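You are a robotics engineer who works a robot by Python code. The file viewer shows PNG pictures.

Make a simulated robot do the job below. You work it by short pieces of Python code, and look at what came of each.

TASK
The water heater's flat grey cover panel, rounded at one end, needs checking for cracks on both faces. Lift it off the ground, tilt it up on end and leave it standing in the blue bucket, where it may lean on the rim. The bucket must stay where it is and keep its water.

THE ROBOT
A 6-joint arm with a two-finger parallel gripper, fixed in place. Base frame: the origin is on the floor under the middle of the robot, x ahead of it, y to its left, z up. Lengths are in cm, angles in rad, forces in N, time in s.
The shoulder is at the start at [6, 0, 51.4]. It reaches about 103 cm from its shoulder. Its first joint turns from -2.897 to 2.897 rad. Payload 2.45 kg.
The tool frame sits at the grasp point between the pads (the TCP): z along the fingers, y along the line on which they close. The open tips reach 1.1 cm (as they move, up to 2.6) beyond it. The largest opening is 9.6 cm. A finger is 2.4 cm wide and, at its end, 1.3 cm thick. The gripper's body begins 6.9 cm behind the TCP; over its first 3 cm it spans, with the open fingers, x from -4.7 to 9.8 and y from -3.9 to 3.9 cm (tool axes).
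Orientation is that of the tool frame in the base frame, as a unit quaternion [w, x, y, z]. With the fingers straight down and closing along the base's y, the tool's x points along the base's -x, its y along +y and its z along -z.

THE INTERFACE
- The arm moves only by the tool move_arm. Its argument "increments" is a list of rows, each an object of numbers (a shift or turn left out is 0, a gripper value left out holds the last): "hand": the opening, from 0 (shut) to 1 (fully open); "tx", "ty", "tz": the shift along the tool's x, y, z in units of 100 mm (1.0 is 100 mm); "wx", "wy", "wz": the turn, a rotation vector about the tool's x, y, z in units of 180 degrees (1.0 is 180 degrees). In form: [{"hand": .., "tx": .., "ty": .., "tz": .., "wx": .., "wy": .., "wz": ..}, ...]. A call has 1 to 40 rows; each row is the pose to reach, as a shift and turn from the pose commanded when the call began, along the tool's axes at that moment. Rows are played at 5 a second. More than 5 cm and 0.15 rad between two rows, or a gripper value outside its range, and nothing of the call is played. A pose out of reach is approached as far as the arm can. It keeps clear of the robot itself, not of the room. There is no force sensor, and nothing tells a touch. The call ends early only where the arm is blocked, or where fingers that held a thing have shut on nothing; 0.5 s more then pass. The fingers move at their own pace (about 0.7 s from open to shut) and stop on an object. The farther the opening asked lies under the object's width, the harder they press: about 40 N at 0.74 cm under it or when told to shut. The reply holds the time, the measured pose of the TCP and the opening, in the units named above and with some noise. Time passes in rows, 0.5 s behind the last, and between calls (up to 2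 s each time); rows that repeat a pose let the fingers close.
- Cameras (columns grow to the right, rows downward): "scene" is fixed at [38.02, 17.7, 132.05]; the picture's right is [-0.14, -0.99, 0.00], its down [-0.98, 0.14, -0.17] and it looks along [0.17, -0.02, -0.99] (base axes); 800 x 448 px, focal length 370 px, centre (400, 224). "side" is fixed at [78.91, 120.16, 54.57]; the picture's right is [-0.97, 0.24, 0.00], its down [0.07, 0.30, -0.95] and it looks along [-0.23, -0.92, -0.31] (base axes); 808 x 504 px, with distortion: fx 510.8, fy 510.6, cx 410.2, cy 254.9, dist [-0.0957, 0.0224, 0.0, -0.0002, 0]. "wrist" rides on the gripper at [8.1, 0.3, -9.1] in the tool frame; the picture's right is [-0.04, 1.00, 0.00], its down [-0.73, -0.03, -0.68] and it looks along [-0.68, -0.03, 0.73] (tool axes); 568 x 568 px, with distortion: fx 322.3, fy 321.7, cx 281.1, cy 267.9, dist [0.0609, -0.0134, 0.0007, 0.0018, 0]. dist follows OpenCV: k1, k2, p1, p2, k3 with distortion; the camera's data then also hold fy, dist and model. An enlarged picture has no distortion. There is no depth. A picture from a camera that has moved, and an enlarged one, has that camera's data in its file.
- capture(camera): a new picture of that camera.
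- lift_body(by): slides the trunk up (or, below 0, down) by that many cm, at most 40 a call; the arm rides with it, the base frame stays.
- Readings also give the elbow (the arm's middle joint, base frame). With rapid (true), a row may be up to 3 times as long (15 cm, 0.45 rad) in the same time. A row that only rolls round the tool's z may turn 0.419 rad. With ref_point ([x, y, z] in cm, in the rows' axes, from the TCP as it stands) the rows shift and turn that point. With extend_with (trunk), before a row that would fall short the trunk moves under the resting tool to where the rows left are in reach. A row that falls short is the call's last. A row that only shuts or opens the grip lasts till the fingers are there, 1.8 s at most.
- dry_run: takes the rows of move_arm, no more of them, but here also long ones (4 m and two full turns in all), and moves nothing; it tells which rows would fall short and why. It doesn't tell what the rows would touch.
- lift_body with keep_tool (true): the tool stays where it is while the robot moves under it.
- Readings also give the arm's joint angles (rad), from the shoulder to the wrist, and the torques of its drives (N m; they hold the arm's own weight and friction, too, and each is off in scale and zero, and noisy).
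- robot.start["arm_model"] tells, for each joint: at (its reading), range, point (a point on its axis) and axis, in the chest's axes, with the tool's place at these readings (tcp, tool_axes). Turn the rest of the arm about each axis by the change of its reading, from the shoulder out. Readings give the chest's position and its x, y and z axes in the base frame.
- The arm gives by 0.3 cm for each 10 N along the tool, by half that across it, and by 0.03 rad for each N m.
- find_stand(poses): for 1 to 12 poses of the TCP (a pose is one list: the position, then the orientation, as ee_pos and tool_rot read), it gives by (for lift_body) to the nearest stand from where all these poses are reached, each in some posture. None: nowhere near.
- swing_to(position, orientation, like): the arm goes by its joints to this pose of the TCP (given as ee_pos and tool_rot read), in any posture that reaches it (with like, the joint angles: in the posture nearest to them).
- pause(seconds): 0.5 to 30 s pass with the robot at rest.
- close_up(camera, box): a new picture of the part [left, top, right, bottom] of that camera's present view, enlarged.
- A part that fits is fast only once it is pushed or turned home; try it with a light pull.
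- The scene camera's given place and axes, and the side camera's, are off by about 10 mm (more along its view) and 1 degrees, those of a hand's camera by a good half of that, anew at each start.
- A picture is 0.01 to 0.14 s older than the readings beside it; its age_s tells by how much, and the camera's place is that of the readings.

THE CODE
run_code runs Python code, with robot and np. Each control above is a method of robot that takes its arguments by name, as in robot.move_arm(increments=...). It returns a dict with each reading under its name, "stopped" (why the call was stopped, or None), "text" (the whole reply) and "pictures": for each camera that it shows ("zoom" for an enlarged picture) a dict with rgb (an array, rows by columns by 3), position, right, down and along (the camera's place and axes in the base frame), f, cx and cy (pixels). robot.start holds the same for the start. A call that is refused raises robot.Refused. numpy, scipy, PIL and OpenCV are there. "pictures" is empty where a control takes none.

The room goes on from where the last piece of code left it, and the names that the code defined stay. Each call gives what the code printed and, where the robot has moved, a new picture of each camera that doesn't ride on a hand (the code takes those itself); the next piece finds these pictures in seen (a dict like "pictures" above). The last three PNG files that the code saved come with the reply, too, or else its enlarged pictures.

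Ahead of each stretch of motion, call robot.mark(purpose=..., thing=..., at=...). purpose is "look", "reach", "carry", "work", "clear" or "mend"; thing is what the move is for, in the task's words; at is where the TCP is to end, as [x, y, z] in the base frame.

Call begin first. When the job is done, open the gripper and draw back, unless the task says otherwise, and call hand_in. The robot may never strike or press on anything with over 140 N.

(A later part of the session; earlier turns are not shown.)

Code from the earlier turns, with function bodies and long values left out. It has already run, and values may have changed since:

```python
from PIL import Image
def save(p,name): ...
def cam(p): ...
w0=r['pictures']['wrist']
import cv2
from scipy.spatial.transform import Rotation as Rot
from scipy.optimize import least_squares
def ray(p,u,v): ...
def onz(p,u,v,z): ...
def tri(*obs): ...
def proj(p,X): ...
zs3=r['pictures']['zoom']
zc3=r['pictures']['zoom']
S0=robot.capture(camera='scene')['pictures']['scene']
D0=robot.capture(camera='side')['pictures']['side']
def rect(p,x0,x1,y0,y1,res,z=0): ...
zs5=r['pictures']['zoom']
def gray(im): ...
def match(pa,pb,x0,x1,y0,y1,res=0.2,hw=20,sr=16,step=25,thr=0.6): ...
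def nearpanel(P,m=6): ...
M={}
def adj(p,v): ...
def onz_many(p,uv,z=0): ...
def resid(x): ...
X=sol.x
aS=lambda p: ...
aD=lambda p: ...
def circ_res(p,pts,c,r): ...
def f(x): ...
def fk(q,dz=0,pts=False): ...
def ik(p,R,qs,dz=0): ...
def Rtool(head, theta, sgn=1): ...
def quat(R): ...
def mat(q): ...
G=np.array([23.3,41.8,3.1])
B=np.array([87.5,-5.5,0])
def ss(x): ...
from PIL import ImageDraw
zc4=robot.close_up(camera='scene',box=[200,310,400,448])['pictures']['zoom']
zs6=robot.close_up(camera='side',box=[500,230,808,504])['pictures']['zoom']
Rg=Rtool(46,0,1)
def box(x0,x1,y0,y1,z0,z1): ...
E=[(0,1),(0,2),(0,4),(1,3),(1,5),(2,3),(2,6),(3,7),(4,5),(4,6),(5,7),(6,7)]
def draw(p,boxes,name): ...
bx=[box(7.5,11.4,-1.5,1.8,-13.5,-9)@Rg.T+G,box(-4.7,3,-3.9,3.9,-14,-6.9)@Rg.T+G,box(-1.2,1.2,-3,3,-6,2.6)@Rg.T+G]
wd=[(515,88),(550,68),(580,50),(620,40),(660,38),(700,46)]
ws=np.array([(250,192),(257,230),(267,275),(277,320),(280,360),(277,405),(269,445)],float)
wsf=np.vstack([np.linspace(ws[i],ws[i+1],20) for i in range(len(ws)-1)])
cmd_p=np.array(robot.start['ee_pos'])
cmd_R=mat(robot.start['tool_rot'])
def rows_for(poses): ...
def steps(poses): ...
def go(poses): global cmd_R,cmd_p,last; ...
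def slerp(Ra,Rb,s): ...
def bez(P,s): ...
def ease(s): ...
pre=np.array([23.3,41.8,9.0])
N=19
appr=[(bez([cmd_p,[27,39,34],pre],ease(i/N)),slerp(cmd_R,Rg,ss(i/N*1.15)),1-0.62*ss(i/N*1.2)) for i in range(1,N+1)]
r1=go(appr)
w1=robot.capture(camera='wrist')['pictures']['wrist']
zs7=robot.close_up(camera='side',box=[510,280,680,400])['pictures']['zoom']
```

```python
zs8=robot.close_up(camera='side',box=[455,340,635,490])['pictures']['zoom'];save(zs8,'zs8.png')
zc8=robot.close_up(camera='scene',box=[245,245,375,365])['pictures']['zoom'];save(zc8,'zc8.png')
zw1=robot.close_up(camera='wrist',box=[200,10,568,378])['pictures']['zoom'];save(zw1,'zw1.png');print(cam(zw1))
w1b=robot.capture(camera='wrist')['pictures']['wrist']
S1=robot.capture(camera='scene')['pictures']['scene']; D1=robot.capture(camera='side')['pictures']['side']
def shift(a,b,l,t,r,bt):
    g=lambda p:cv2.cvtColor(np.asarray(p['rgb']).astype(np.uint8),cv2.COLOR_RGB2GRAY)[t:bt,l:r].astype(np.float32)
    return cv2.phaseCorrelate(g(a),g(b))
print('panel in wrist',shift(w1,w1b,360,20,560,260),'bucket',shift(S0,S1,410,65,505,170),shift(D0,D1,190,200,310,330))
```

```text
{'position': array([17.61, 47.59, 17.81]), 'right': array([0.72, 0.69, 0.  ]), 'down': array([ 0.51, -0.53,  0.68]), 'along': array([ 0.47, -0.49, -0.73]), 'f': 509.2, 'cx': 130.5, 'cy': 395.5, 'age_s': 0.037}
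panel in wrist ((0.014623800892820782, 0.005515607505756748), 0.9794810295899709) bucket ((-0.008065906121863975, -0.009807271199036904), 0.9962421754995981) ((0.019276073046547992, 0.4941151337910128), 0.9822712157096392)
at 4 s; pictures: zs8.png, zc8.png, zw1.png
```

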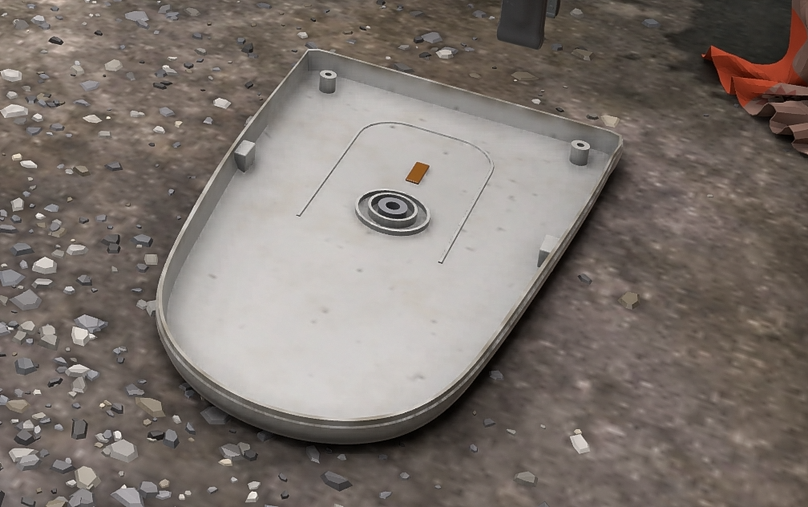

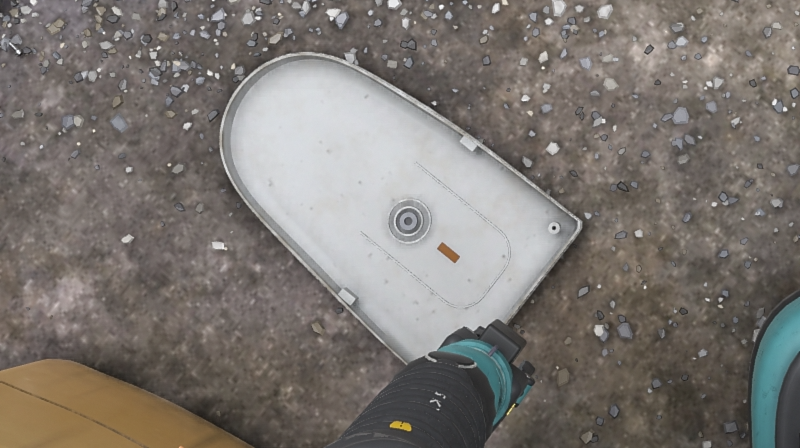

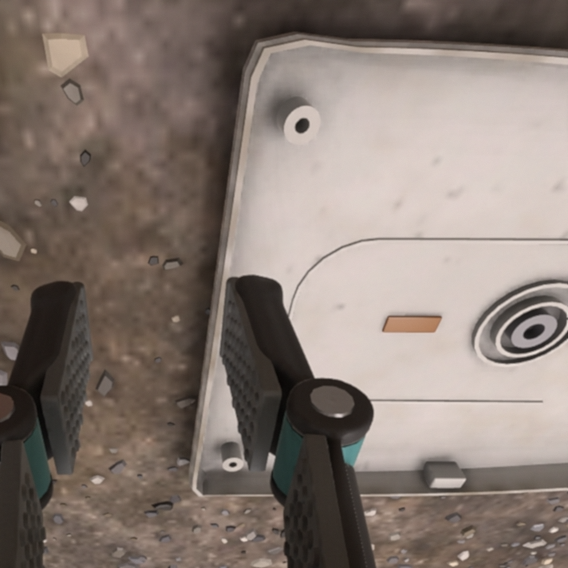

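```python
R0=mat(robot.start['tool_rot']);R1=mat(r1['tool_rot']);P1=np.array(r1['ee_pos'])
def adjw(p,v,Rt): return adj(p,np.r_[Rt@v[:3],Rt@v[3:]])
obs={'boss':[('D',zs8,393,206),('S',zc8,408,221),('W',zw1,535,331)],
'postL':[('D',zs8,328,74),('S',zc8,554,228),('W',zw1,232,464)],
'postR':[('D',zs8,581,145),('W',zw1,302,125)],
'orange':[('D',zs8,417,173),('S',zc8,448,252),('W',zw1,412,324)],
'clipL':[('D',zs8,245,148),('S',zc8,469,143),('W',zw1,446,482)],
'cornerL':[('D',zs8,308,50),('S',zc8,581,224),('W',zw1,198,492)],
'cornerR':[('D',zs8,621,134),('W',zw1,263,47)],
'ribL':[('D',zs8,299,215),('S',zc8,415,161),('W',zw1,543,401)],
'stA':[('D',zs7,460,398),('S',zc3,436,365),('W',zw1,65,53)],
'st1':[('D',zs7,350,340),('S',zc3,532,314),('W',w1,203,170)],
'stw':[('D',zs7,368,373),('S',zc3,482,303),('W',zw1,78,203)],
'st2':[('D',zs7,427,313),('S',zc3,568,403),('W',w1,96,124)],
'st5':[('D',zs7,393,303),('S',zc3,609,364),('W',w1,110,179)]}
def cams(x,k,p): return adj(p,x[:6]) if k=='S' else adj(p,x[6:12]) if k=='D' else adjw(p,x[12:18],R1)
Ms={k:m[::3] for k,m in M.items()}
def resid2(x):
    c={'S':adj(S0,x[:6]),'D':adj(D0,x[6:12]),'W':adjw(w0,x[12:18],R0)};r=[]
    for k,m in Ms.items():
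        a=onz_many(c[k[0]],[t[2] for t in m],0.05);b=onz_many(c[k[1]],[t[3] for t in m],0.05)
        r.append(((a-b)[:,:2]/0.15).ravel())
    for n_,o in obs.items():
        oo=[(cams(x,k,p),u,v) for k,p,u,v in o];P,_=tri(*oo)
        for c_,u,v in oo:
            o_,d_=ray(c_,u,v);r.append(np.cross(P-o_,d_)/0.07)
        if n_.startswith('st'): r.append([(P[2]-0.1)/0.15])
    z=adj(zs5,x[6:12])
    r.append(((proj(z,np.array([[47.32,28.62+5.4,52.7],[47.32,28.62-5.4,52.7]]))-np.array([[390,467],[296,462]]))/3).ravel())
    r.append(x/np.array([.7,.7,1.2,.012,.012,.012, .7,1.2,.7,.012,.012,.012, .4,.4,.4,.007,.007,.007]))
    return np.concatenate(r)
sol=least_squares(resid2,np.r_[X[:12],np.zeros(6)],loss='soft_l1',x_scale=np.tile([1,1,1,.01,.01,.01],3));X2=sol.x
print(X2.reshape(3,6)[:,:3],np.degrees(X2.reshape(3,6)[:,3:]))
PT={}
for n_,o in obs.items():
    PT[n_],e=tri(*[(cams(X2,k,p),u,v) for k,p,u,v in o]);print(n_,PT[n_],np.array(e))
zf=robot.close_up(camera='side',box=[540,290,640,370])['pictures']['zoom']
zwf=robot.close_up(camera='wrist',box=[160,120,440,400])['pictures']['zoom']
g=r1['finger_gap']/2
fb=[box(-1.2,1.2,g,g+1.3,-2,2.4)@R1.T+P1,box(-1.2,1.2,-g,-g-1.3,-2,2.4)@R1.T+P1]
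draw(cams(X2,'D',zf),fb,'a.png');draw(cams(X2,'W',zwf),fb,'b.png')
```

```text
[[ 0.55  0.57 -1.84]
 [-0.41 -0.71 -0.58]
 [-0.26 -0.88  0.66]] [[ 0.16  0.45  0.29]
 [-0.15  0.21 -0.03]
 [ 0.75  0.01  0.26]]
boss [36.16 49.12  0.84] [0.16 0.16 0.21]
postL [33.71 36.02  1.37] [0.08 0.19 0.15]
postR [23.24 47.06  1.52] [0.22 0.22]
orange [32.87 45.92  0.42] [0.14 0.15 0.18]
clipL [42.3  42.73  1.43] [0.08 0.08 0.08]
cornerL [33.85 33.54  1.7 ] [0.15 0.32 0.25]
cornerR [20.85 47.37  2.07] [0.2 0.2]
ribL [41.35 48.06  0.29] [0.08 0.06 0.12]
stA [17.9  43.08 -0.29] [0.24 0.17 0.37]
st1 [20.04 36.94 -0.36] [0.32 0.14 0.39]
stw [21.   39.91 -0.4 ] [0.24 0.23 0.37]
st2 [14.64 35.41 -0.2 ] [0.2  0.15 0.31]
st5 [16.1  33.02 -0.48] [0.69 0.6  0.15]
at 4 s; pictures: a.png, b.png
```

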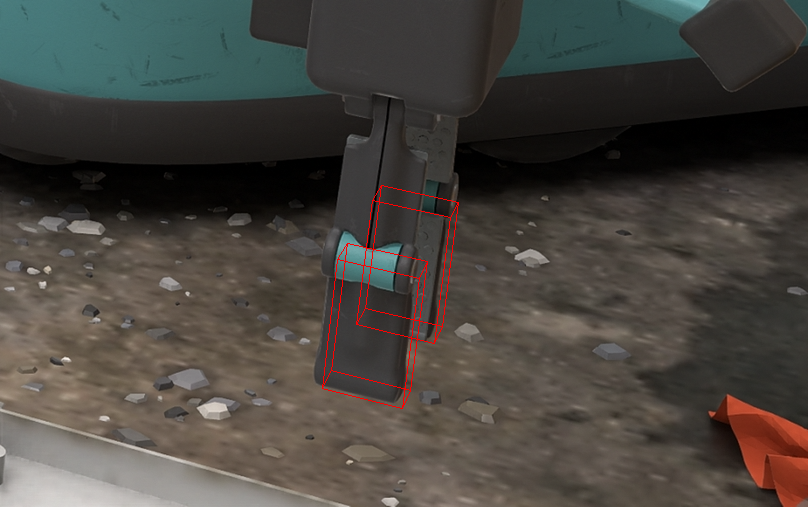

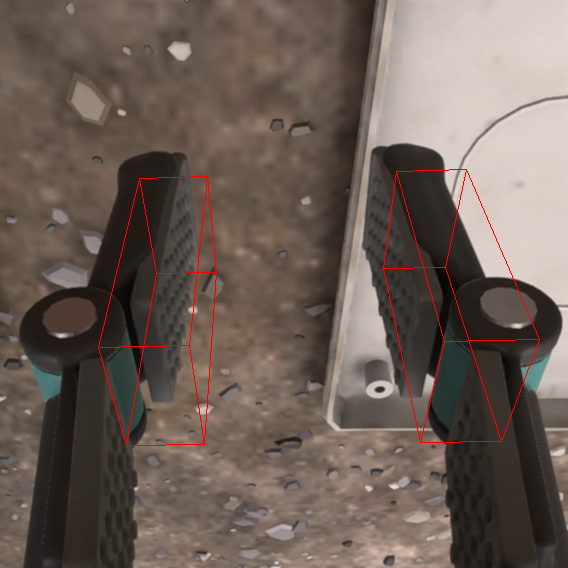

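```python
print(sol.status,sol.nfev,sol.cost)
print([shift(D0,D1,*b) for b in [(0,0,128,128),(300,340,428,468),(180,200,308,328)]])
for n_,o in obs.items():
    oo=[(cams(X,k,p),u,v) for k,p,u,v in o if k!='W']
    w=[x for x in o if x[0]=='W'][0]
    if len(oo)==2:
        P,e=tri(*oo);print(n_,P,np.array(e),'wrist raw',onz(w[1],w[2],w[3],P[2])-P)
    else:
        print(n_,tri(oo[0],w[1:]))
print(R1.T@(w1['position']-P1),R0.T@(w0['position']-np.array(robot.start['ee_pos'])))
for k in('right','down','along'):print(np.round(R1.T@w1[k],4).tolist(),np.round(R0.T@w0[k],4).tolist())
print(fk(r1['joint angles'])[0],P1)
draw(aD(zf),fb,'a.png');draw(zwf,fb,'b.png')
```

```text
2 11 145.209058928368
[((0.01647326411470118, -0.0005366139724571894), 0.9913489300524816), ((0.014239745636565715, 0.007655506900540843), 0.9905181163921952), ((-0.01758608852240684, -0.0008950384608965578), 0.9950017913943157)]
boss [36.09 49.62  0.64] [0.11 0.11] wrist raw [2.15 0.59 0.  ]
postL [33.61 36.24  1.22] [0.11 0.11] wrist raw [1.78 0.32 0.  ]
postR (array([23.79, 48.13,  2.05]), [np.float64(0.3364678375453141), np.float64(0.33646783754532233)])
orange [32.77 46.35  0.2 ] [0.1 0.1] wrist raw [1.91 0.49 0.  ]
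clipL [42.34 43.15  1.33] [0.07 0.07] wrist raw [2.24 0.35 0.  ]
cornerL [33.71 33.66  1.57] [0.19 0.19] wrist raw [ 1.84  0.42 -0.  ]
cornerR (array([21.38, 48.42,  2.56]), [np.float64(0.3040435835490374), np.float64(0.3040435835490401)])
ribL [41.39 48.57  0.2 ] [0.03 0.03] wrist raw [2.11 0.57 0.  ]
stA [17.96 43.39 -0.2 ] [0.03 0.03] wrist raw [0.26 0.77 0.  ]
st1 [20.15 37.23 -0.13] [0.06 0.06] wrist raw [0.26 0.79 0.  ]
stw [21.12 40.24 -0.2 ] [0.03 0.03] wrist raw [0.27 0.72 0.  ]
st2 [14.67 35.7  -0.11] [0.02 0.02] wrist raw [ 0.28  0.56 -0.  ]
st5 [15.9  33.36 -0.64] [0.64 0.64] wrist raw [ 0.87 -0.08 -0.  ]
[ 8.23  0.28 -9.04] [ 8.07  0.47 -8.95]
[-0.0368, 0.9994, 0.0013] [-0.0403, 0.9992, 0.0016]
[-0.7328, -0.0262, -0.6798] [-0.7313, -0.0284, -0.6813]
[-0.6793, -0.026, 0.7333] [-0.6808, -0.0286, 0.732]
[23.35 41.71  8.93] [23.36 41.65  8.8 ]
at 4 s; pictures: a.png, b.png
```

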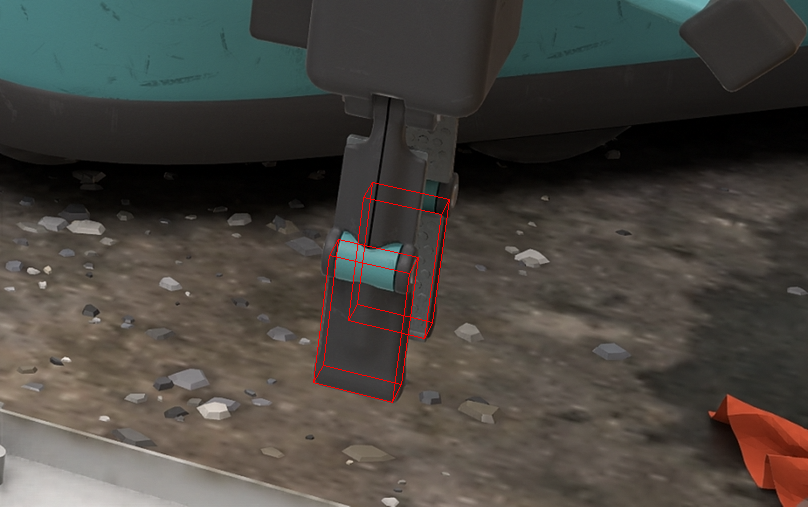

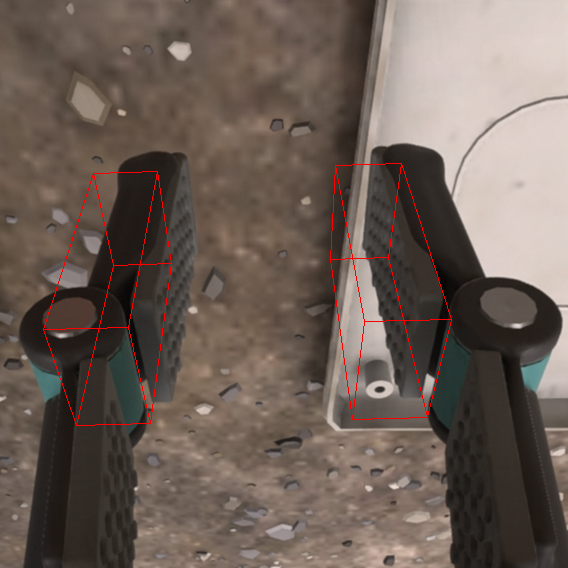

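```python
r2=robot.pause(seconds=1.0);print(r2['text'])
w2=robot.capture(camera='wrist')['pictures']['wrist'];save(w2,'w2.png');print(cam(w2))
```

```text
time_s: 5.5
ee_pos: [23.37, 41.63, 8.84]
tool_rot: [0.002, 0.375, 0.927, 0.0]
finger_gap: 3.56
joint angles: [-1.176, 1.042, 0.0, 2.016, -0.04, 0.086, 1.984]
joint torques: [-0.53, -29.23, 0.36, -2.36, 0.05, 0.1, 0.13]
elbow: [20.91, 35.04, 69.02]
trunk travel left (down, up): [-4.9, 10.1]
chest position: [-0.03, -0.01, 51.46]
chest axes: [[1.0, 0.0, 0.0], [0.0, 1.0, -0.0004], [0.0, 0.0004, 1.0]]
{'position': array([17.61, 47.58, 17.83]), 'right': array([0.72, 0.69, 0.  ]), 'down': array([ 0.51, -0.53,  0.68]), 'along': array([ 0.47, -0.49, -0.73]), 'f': 322.3, 'cx': 281.1, 'cy': 267.9, 'fy': 321.7, 'dist': array([ 0.06, -0.01,  0.  ,  0.  ,  0.  ]), 'model': 'radial', 'age_s': 0.035}
at 5 s; pictures: scene, side, w2.png
```

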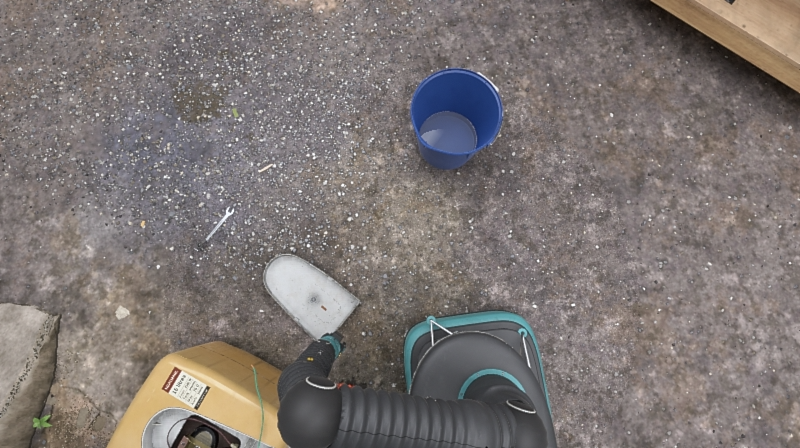

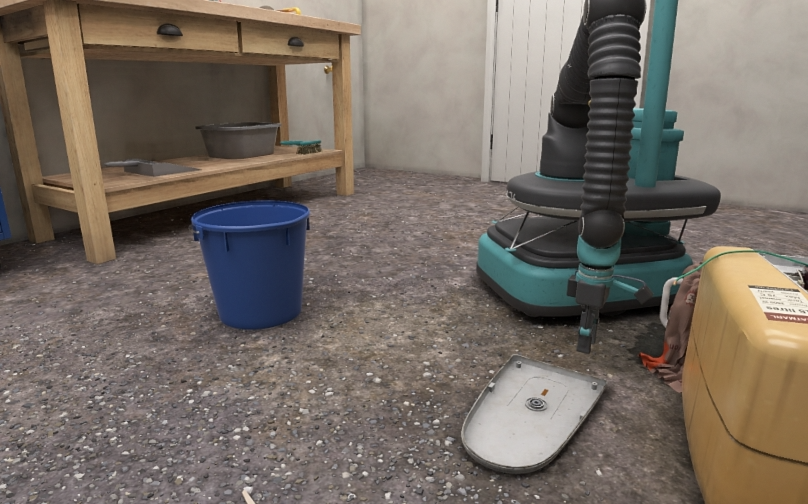

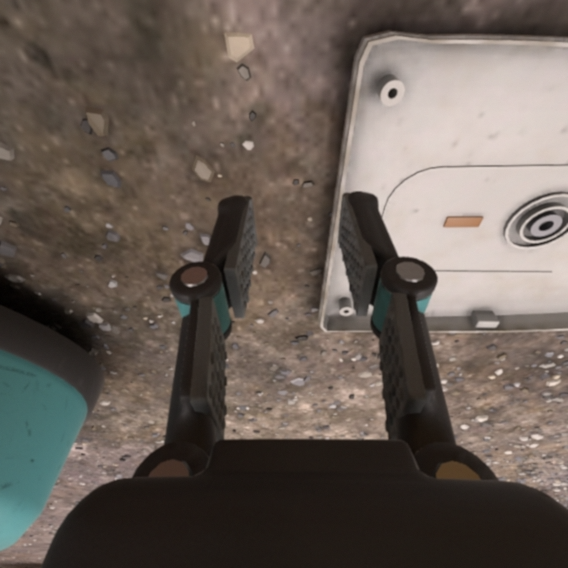

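```python
zs8=robot.close_up(camera='side',box=[445,340,625,490])['pictures']['zoom'];save(zs8,'zs8.png')
zc8=robot.close_up(camera='scene',box=[245,245,375,365])['pictures']['zoom'];save(zc8,'zc8.png')
zw1=robot.close_up(camera='wrist',box=[200,10,568,378])['pictures']['zoom'];save(zw1,'zw1.png')
```

```text
at 5 s; pictures: zs8.png, zc8.png, zw1.png
```

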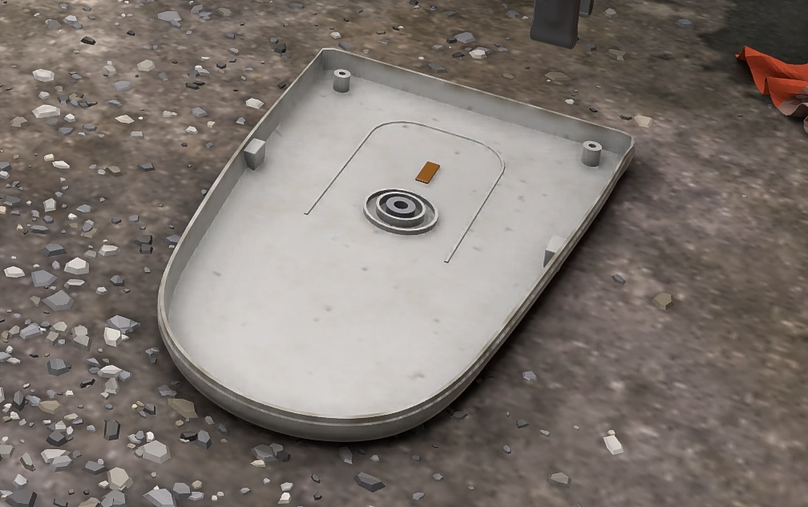

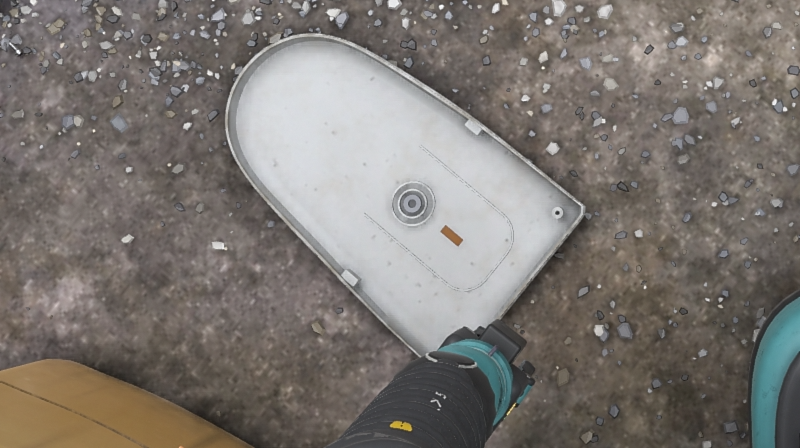

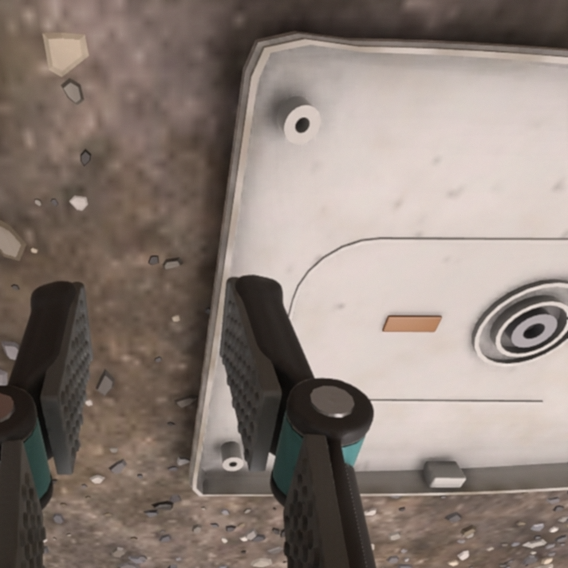

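```python
obs.update({'boss':[('D',zs8,401,205),('S',zc8,412,203),('W',zw1,535,331)],
'postL':[('D',zs8,342,73),('S',zc8,558,212),('W',zw1,232,464)],
'postR':[('D',zs8,592,146),('W',zw1,302,125)],
'orange':[('D',zs8,428,172),('S',zc8,451,236),('W',zw1,412,324)],
'clipL':[('D',zs8,255,146),('S',zc8,473,127),('W',zw1,446,482)],
'cornerL':[('D',zs8,323,49),('S',zc8,584,208),('W',zw1,198,492)],
'cornerR':[('D',zs8,632,135),('W',zw1,263,47)],
'ribL':[('D',zs8,307,213),('S',zc8,420,145),('W',zw1,543,401)]})
obs['st5']=[('S',zc3,609,364),('W',w1,110,179),('D',zs3,414,42)]
sol=least_squares(resid2,np.r_[X[:12],np.zeros(6)],loss='soft_l1',x_scale=np.tile([1,1,1,.01,.01,.01],3));X2=sol.x
print(sol.cost,X2.reshape(3,6)[:,:3],np.degrees(X2.reshape(3,6)[:,3:]))
for n_,o in obs.items():
    PT[n_],e=tri(*[(cams(X2,k,p),u,v) for k,p,u,v in o]);print(n_,PT[n_],np.array(e))
W=cams(X2,'W',zw1);zt=(PT['cornerL'][2]+PT['cornerR'][2])/2
wl=onz_many(W,[(253,90),(239,180),(226,270),(212,370),(198,475)],zt);print(wl)
t=wl[-1]-wl[0];print('heading',np.degrees(np.arctan2(t[0],-t[1])))
t=PT['postL']-PT['postR'];print('heading',np.degrees(np.arctan2(t[0],-t[1])))
print((PT['cornerL']+PT['cornerR'])/2,(PT['postL']+PT['postR'])/2)
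draw(cams(X2,'D',zf),fb,'a.png');draw(cams(X2,'W',zwf),fb,'b.png')
```

```text
28.451356600592284 [[ 0.5   0.76 -1.01]
 [-0.15  0.44 -0.24]
 [-0.39 -0.4   0.18]] [[ 0.25  0.38  0.41]
 [-0.16  0.22  0.05]
 [ 0.72  0.06  0.2 ]]
boss [37.57 49.34  0.7 ] [0.03 0.05 0.03]
postL [34.91 35.96  1.24] [0.05 0.04 0.01]
postR [24.15 47.19  1.21] [0.02 0.02]
orange [34.12 46.11  0.27] [0.01 0.01 0.02]
clipL [43.69 42.83  1.4 ] [0.02 0.02 0.01]
cornerL [35.04 33.49  1.63] [0.04 0.06 0.06]
cornerR [21.67 47.49  1.75] [0.05 0.05]
ribL [42.74 48.22  0.22] [0.04 0.09 0.08]
stA [18.02 43.52 -0.17] [0.02 0.04 0.03]
st1 [20.21 37.39 -0.12] [0.06 0.06 0.01]
stw [21.17 40.36 -0.17] [0.05 0.04 0.05]
st2 [14.76 35.8  -0.02] [0.09 0.06 0.12]
st5 [16.6  33.13 -0.07] [0.03 0.05 0.05]
[[22.25 46.75  1.69]
 [23.9  44.97  1.69]
 [26.01 42.75  1.69]
 [29.15 39.47  1.69]
 [33.93 34.53  1.69]]
heading 43.70315323810874
heading 43.77607667428938
[28.35 40.49  1.69] [29.53 41.58  1.23]
at 5 s; pictures: a.png, b.png
```

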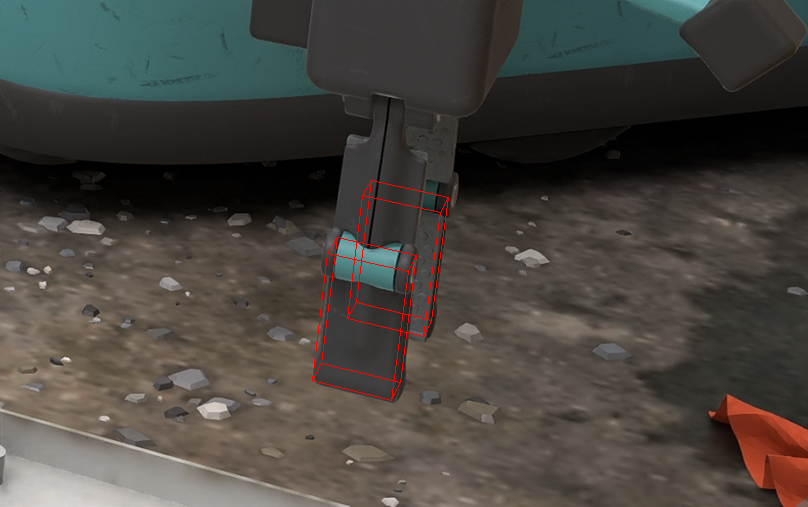

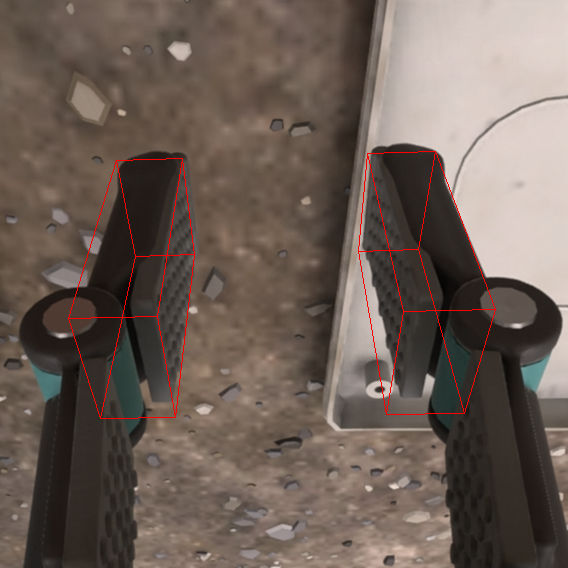

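```python
HEAD=43.7
G=np.array([28.22,40.38,3.1]);Rg=Rtool(HEAD,0,1);N=8
robot.mark(purpose='reach',thing='grey cover panel',at=G.tolist())
path=[(bez([cmd_p,G+[0,0,4.5],G+[0,0,3],G],ease(i/N)),slerp(cmd_R,Rg,ss(i/N*1.5)),0.38-0.12*ss(i/N*1.5)) for i in range(1,N+1)]
r3=go(path)
zw3=robot.close_up(camera='wrist',box=[160,90,440,370])['pictures']['zoom'];save(zw3,'zw3.png')
zs9=robot.close_up(camera='side',box=[500,320,620,400])['pictures']['zoom'];save(zs9,'zs9.png')
```

```text
time_s: 7.5
ee_pos: [28.35, 40.23, 3.05]
tool_rot: [0.001, 0.391, 0.921, -0.002]
finger_gap: 2.64
joint angles: [-1.065, 1.187, 0.0, 1.901, -0.037, 0.058, 1.901]
joint torques: [-0.47, -30.84, 0.25, -2.11, 0.01, -0.09, 0.17]
elbow: [25.57, 35.02, 63.19]
joints allow a turn about the tool's z of: [1.222, -5.061]
trunk travel left (down, up): [-4.9, 10.1]
chest position: [-0.03, -0.01, 51.47]
chest axes: [[1.0, 0.0, 0.0], [0.0, 1.0, -0.0004], [0.0, 0.0004, 1.0]]
stopped None err [ 0.13 -0.15 -0.05] [-0.26 -0.02  0.29]
at 7 s; pictures: scene, side, zw3.png, zs9.png
```

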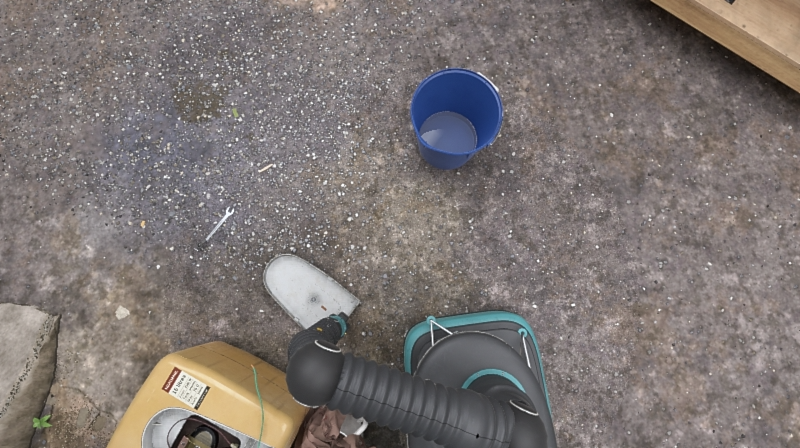

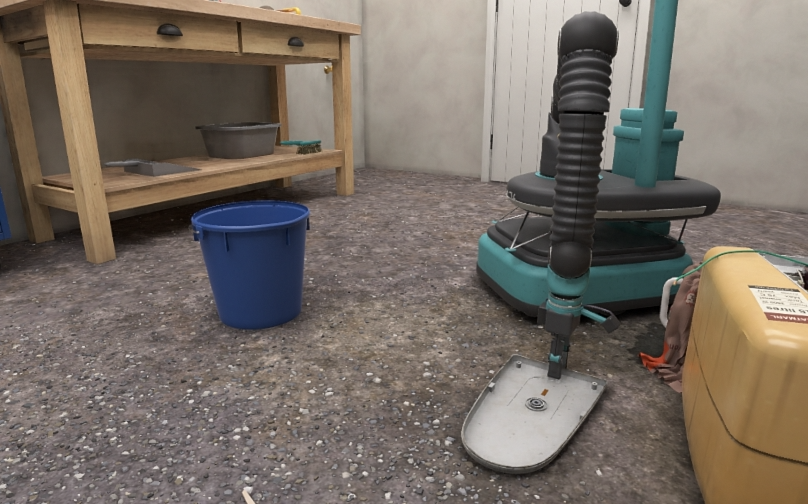

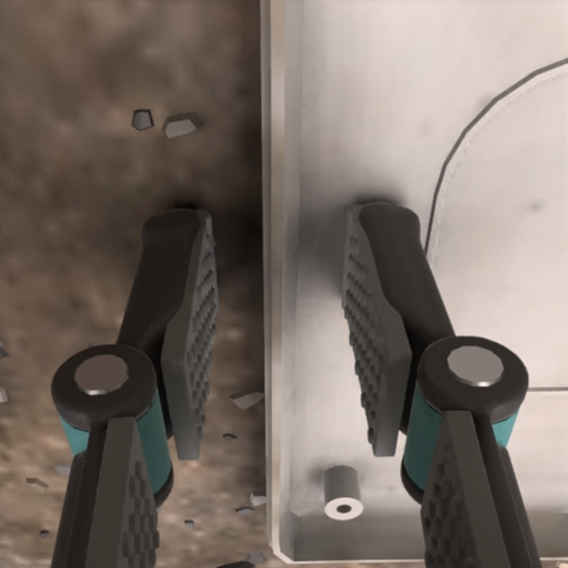

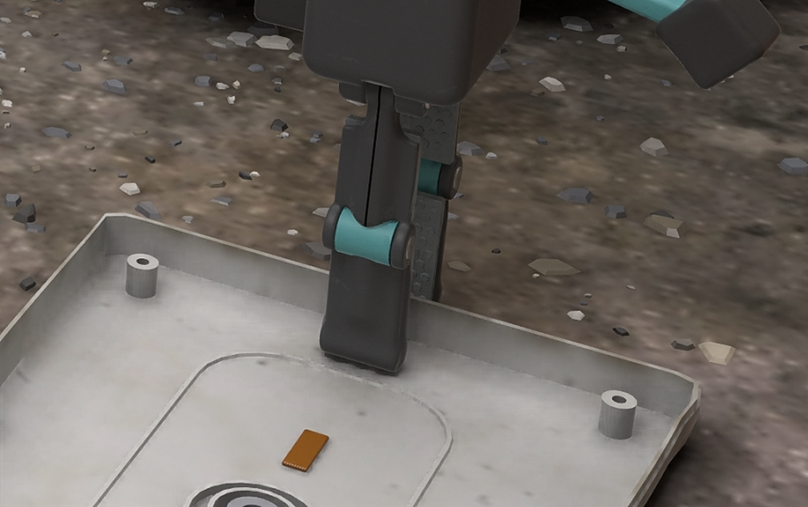

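```python
Gc=G-[0,0,0.15]
r4=go([(Gc,Rg,0.2),(Gc,Rg,0.0)])
zw4=robot.close_up(camera='wrist',box=[160,90,440,370])['pictures']['zoom'];save(zw4,'zw4.png')
w4=robot.capture(camera='wrist')['pictures']['wrist'];save(w4,'w4.png')
```

```text
time_s: 8.4
ee_pos: [28.3, 40.32, 2.91]
tool_rot: [0.001, 0.395, 0.919, -0.002]
finger_gap: 0.43
joint angles: [-1.063, 1.19, 0.0, 1.899, -0.037, 0.058, 1.913]
joint torques: [-0.53, -30.63, 0.36, -2.22, -0.09, -0.22, 0.12]
elbow: [25.58, 34.95, 63.28]
joints allow a turn about the tool's z of: [1.222, -5.061]
trunk travel left (down, up): [-4.9, 10.1]
chest position: [-0.03, -0.01, 51.46]
chest axes: [[1.0, -0.0001, 0.0], [0.0001, 1.0, -0.0003], [0.0, 0.0003, 1.0]]
stopped None err [ 0.08 -0.06 -0.04] [-0.26 -0.02 -0.22]
at 8 s; pictures: scene, side, zw4.png, w4.png
```

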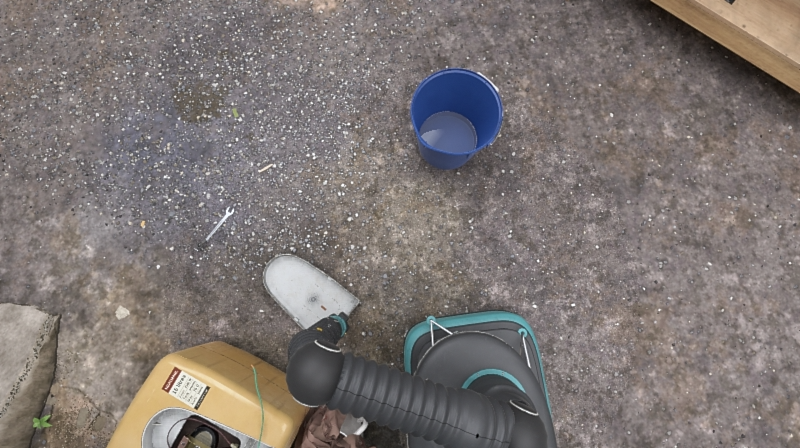

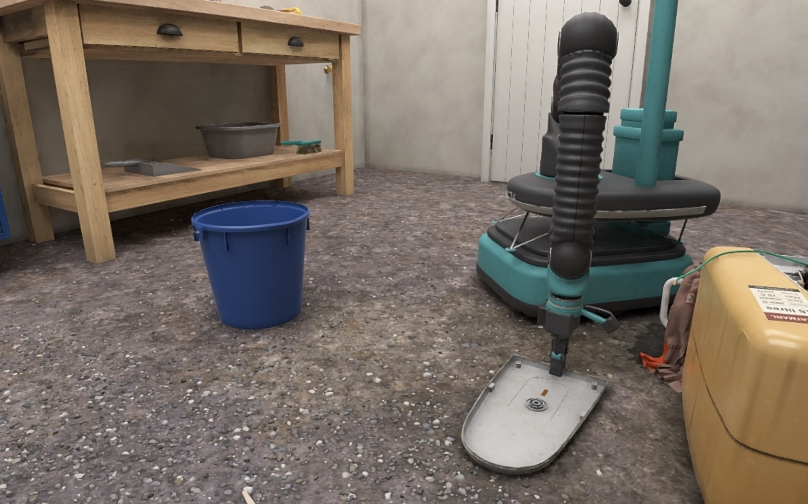

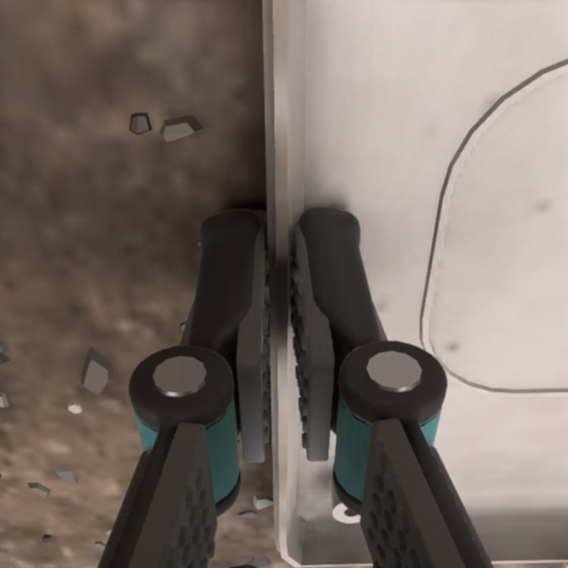

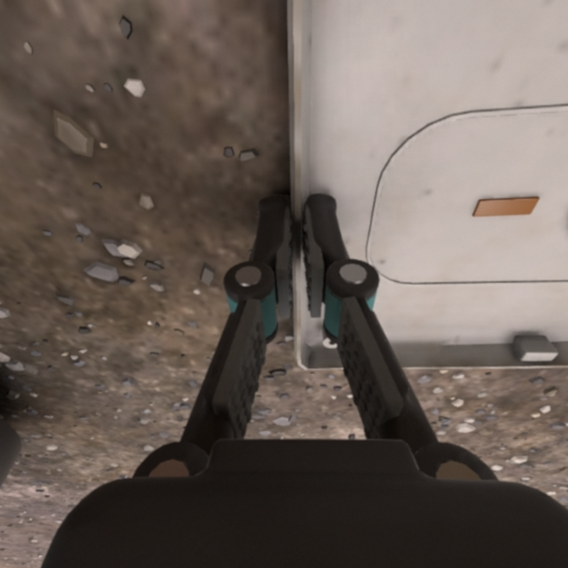

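```python
HF=128;uF=np.array([np.cos(np.radians(HF)),np.sin(np.radians(HF)),0])
robot.mark(purpose='carry',thing='grey cover panel',at=(B-5*uF+[0,0,33]).tolist())
L=Gc+[0,0,7];N=7
r5=go([(Gc+(L-Gc)*ss(i/N),Rg,None) for i in range(1,N+1)])
zw5=robot.close_up(camera='wrist',box=[160,90,440,370])['pictures']['zoom'];save(zw5,'zw5.png')
w5=robot.capture(camera='wrist')['pictures']['wrist'];save(w5,'w5.png')
```

```text
time_s: 10.1
ee_pos: [28.29, 40.27, 9.89]
tool_rot: [0.003, 0.394, 0.919, -0.002]
finger_gap: 0.43
joint angles: [-1.068, 1.021, 0.0, 2.002, -0.038, 0.122, 1.915]
joint torques: [0.02, -29.53, 0.42, -3.28, 0.08, -0.09, 0.03]
elbow: [24.08, 32.99, 69.58]
joints allow a turn about the tool's z of: [1.222, -4.887]
trunk travel left (down, up): [-4.9, 10.1]
chest position: [-0.03, -0.01, 51.46]
chest axes: [[1.0, 0.0, -0.0001], [0.0, 1.0, -0.0004], [0.0001, 0.0004, 1.0]]
stopped None err [ 0.07 -0.11 -0.06] [-0.35 -0.23 -0.11]
at 10 s; pictures: scene, side, zw5.png, w5.png
```

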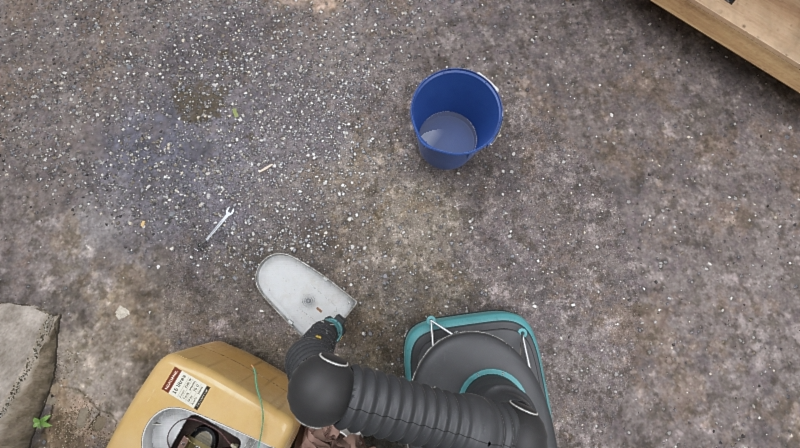

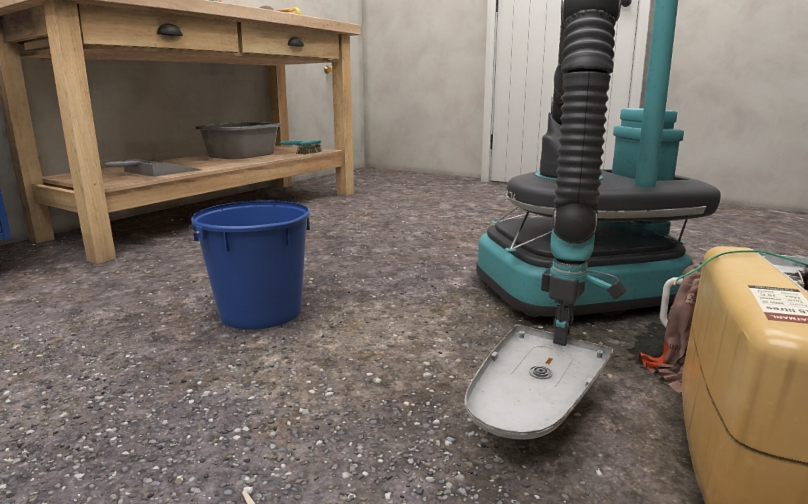

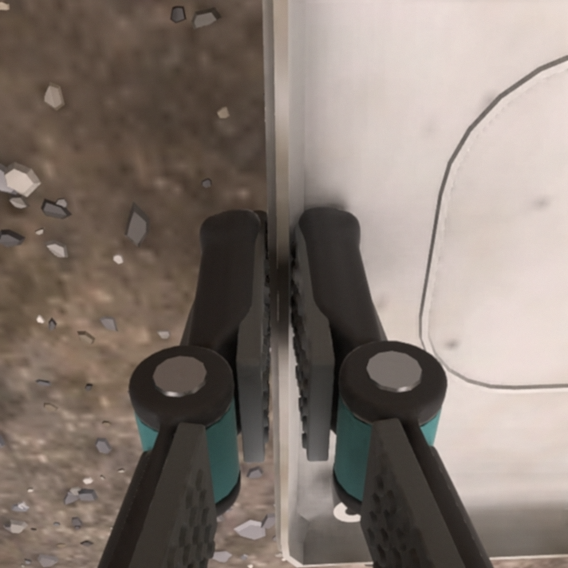

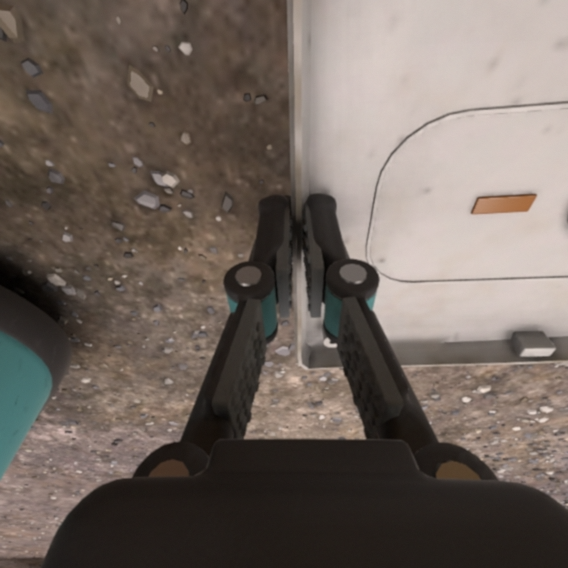

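```python
aS=lambda p:adj(p,X2[:6]); aD=lambda p:adj(p,X2[6:12])
s=least_squares(f,[88,-6,26,13]);rim=s.x;print('rim',rim);B=np.array([rim[0],rim[1],0])
ys=np.array([-0.2,4,8.4,13,17.4,20,23,25.3,28.4,31,32.6,33.3]);hw=np.array([9.75,9.7,9.55,9.3,8.95,8.7,8.3,7.9,6.9,5.2,2.8,0])
ol=np.vstack([np.stack([hw,ys],1),np.stack([-hw,ys],1)[::-1]])
PAN=np.vstack([np.c_[ol,np.full(len(ol),1.2)],np.c_[ol,np.full(len(ol),2.9)]])
TIP=np.array([0,33.3,2.5])
Rtop=Rtool(HF,80,1);top=B+[0,0,32]-Rtop@TIP;print('top',top)
N=30;carry=[]
for i in range(1,N+1):
    s=0.15*(i/N)+0.85*ss(i/N)
    p=bez([cmd_p,cmd_p+[4,-2,26],top+[-30,18,6],top],s)
    carry.append((p,Rtool(HEAD+(HF-HEAD)*ss(s),80*(1-(1-min(1,s*1.15))**1.8),1),None))
print(steps(carry));q=np.array(r5['joint angles'])
for i,(p,R,_) in enumerate(carry):
    q,e=ik(p,R,q);Pw=PAN@R.T+p;rr=np.linalg.norm(Pw[:,:2]-B[:2],axis=1)
    db=np.min(np.hypot(np.maximum(rr-14,0),np.maximum(Pw[:,2]-26.5,0)))
    if i%2: print(i,p,q,round(e,3),'tip',R@TIP+p,'minz %.1f bucket %.1f'%(Pw[:,2].min(),db))
print(robot.dry_run(increments=rows_for(carry))['text'])
```

```text
rim [87.47 -5.2  26.32 13.93]
top [89.52 -7.81 65.23]
(np.float64(5.273082970841514), 0.12871162526843474)
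1 [28.5  40.22 11.59] [-1.05  0.99  0.    1.98  0.07  0.23  1.79] 0.0 tip [52.38 63.13  7.11] minz 6.7 bucket 50.1
3 [29.21 39.73 14.82] [-1.02  0.94  0.    1.94  0.1   0.43  1.72] 0.0 tip [52.26 62.47  6.66] minz 6.3 bucket 49.4
5 [30.59 38.63 19.49] [-0.98  0.89  0.    1.87  0.08  0.7   1.66] 0.0 tip [51.59 61.13  6.54] minz 6.2 bucket 47.9
7 [32.85 36.68 25.35] [-0.93  0.84  0.    1.79  0.02  1.01  1.59] 0.0 tip [50.28 58.67  7.24] minz 6.9 bucket 45.1
9 [36.17 33.73 32.07] [-0.88  0.8   0.    1.69 -0.09  1.33  1.48] 0.0 tip [48.72 54.51  9.14] minz 8.8 bucket 40.7
11 [40.59 29.77 39.22] [-0.84  0.76  0.    1.62 -0.27  1.59  1.33] 0.0 tip [47.85 48.2  12.32] minz 12.1 bucket 36.2
13 [46.06 24.94 46.26] [-0.79  0.71  0.    1.59 -0.52  1.75  1.12] 0.0 tip [48.73 39.88 16.52] minz 16.3 bucket 31.8
15 [52.36 19.51 52.7 ] [-0.72  0.64  0.    1.6  -0.81  1.78  0.9 ] 0.0 tip [52.01 30.43 21.14] minz 21.0 bucket 26.9
17 [59.19 13.84 58.06] [-0.62  0.58  0.    1.63 -1.1   1.69  0.72] 0.0 tip [57.49 21.12 25.51] minz 25.4 bucket 20.5
19 [66.18  8.3  62.04] [-0.5   0.54  0.    1.62 -1.33  1.53  0.6 ] 0.0 tip [64.23 12.95 29.03] minz 28.9 bucket 13.3
21 [72.93  3.24 64.55] [-0.38  0.55  0.    1.56 -1.48  1.35  0.51] 0.0 tip [71.08  6.43 31.36] minz 31.3 bucket 7.2
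23 [79.01 -1.05 65.71] [-0.27  0.6   0.    1.44 -1.56  1.2   0.44] 0.0 tip [77.12  1.68 32.48] minz 32.4 bucket 5.9
25 [84.04 -4.4  65.88] [-0.2   0.68  0.    1.29 -1.58  1.09  0.37] 0.0 tip [82.03 -1.75 32.65] minz 32.6 bucket 6.1
27 [87.65 -6.68 65.55] [-0.15  0.76  0.    1.16 -1.57  1.04  0.3 ] 0.0 tip [85.61 -4.06 32.32] minz 32.3 bucket 5.8
29 [89.52 -7.81 65.23] [-0.13  0.81  0.    1.07 -1.56  1.02  0.26] 0.0 tip [87.47 -5.2  32.  ] minz 31.9 bucket 5.4
every row is in reach
at 10 s; pictures: scene, side
```

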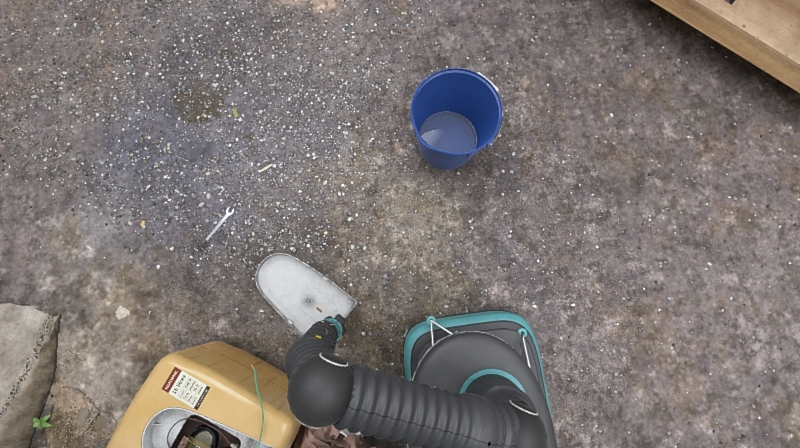

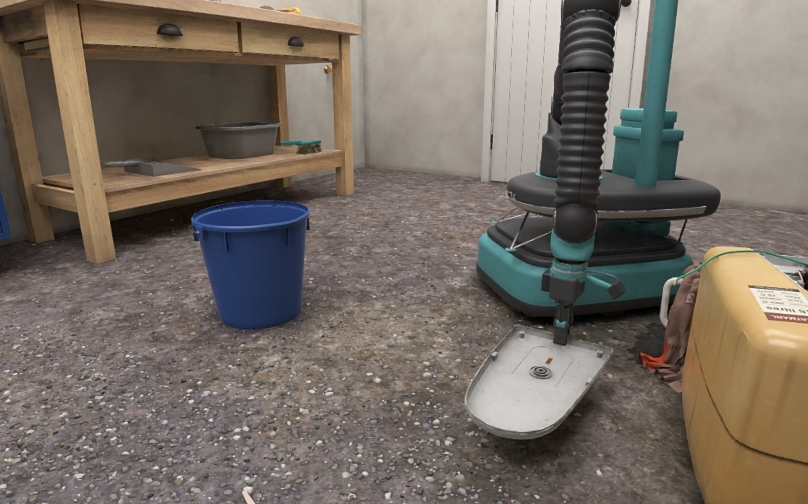

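```python
N=36;carry=[]
for i in range(1,N+1):
    s=0.12*(i/N)+0.88*ss(i/N)
    p=bez([cmd_p,cmd_p+[4,-2,26],top+[-30,18,6],top],s)
    carry.append((p,Rtool(HEAD+(HF-HEAD)*ss(s),80*ss(i/N/0.72),1),None))
st=steps(carry);print(st)
mz=[];dbs=[]
for p,R,_ in carry:
    Pw=PAN@R.T+p;rr=np.linalg.norm(Pw[:,:2]-B[:2],axis=1);mz.append(Pw[:,2].min());dbs.append(np.min(np.hypot(np.maximum(rr-14,0),np.maximum(Pw[:,2]-26.5,0))))
print(np.array(mz),min(dbs))
assert st[0]<5 and st[1]<0.15 and min(mz)>6 and min(dbs)>4.5
r6=go(carry)
w6=robot.capture(camera='wrist')['pictures']['wrist'];save(w6,'w6.png')
def overlay(p,Pw,name):
    im=Image.fromarray(np.asarray(p['rgb']).astype(np.uint8));d=ImageDraw.Draw(im)
    for u,v in proj(p,Pw):d.ellipse([u-1.5,v-1.5,u+1.5,v+1.5],fill=(255,0,0))
    im.save(name)
Pw=PAN@mat(r6['tool_rot']).T+r6['ee_pos']
zs10=robot.close_up(camera='side',box=[130,20,370,240])['pictures']['zoom'];overlay(aD(zs10),Pw,'a.png')
zc10=robot.close_up(camera='scene',box=[400,0,600,180])['pictures']['zoom'];overlay(aS(zc10),Pw,'b.png')
```

```text
(np.float64(4.441380297218699), 0.11421722462724733)
[ 7.26  7.4   7.48  7.53  7.57  7.63  7.75  7.96  8.27  8.73  9.36 10.17
 11.17 12.37 13.75 15.31 17.   18.79 20.63 22.48 24.28 25.98 27.53 28.9
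 30.06 31.   31.71 32.19 32.48 32.6  32.59 32.48 32.33 32.17 32.02 31.93] 5.430540728933231
time_s: 17.7
ee_pos: [89.61, -7.7, 65.41]
tool_rot: [0.211, -0.246, 0.724, -0.609]
finger_gap: 0.43
joint angles: [-0.134, 0.812, 0.0, 1.07, -1.557, 1.021, 0.267]
joint torques: [0.03, -37.34, 0.44, -9.54, -1.87, 0.39, 0.1]
elbow: [38.49, 4.58, 77.27]
joints allow a turn about the tool's z of: [2.618, -3.142]
trunk travel left (down, up): [-4.9, 10.1]
chest position: [-0.02, -0.02, 51.46]
chest axes: [[1.0, 0.0, -0.0002], [0.0, 1.0, -0.0001], [0.0002, 0.0001, 1.0]]
stopped None err [0.09 0.11 0.18] [ 0.01 -0.42 -0.18]
at 18 s; pictures: scene, side, w6.png, a.png, b.png
```

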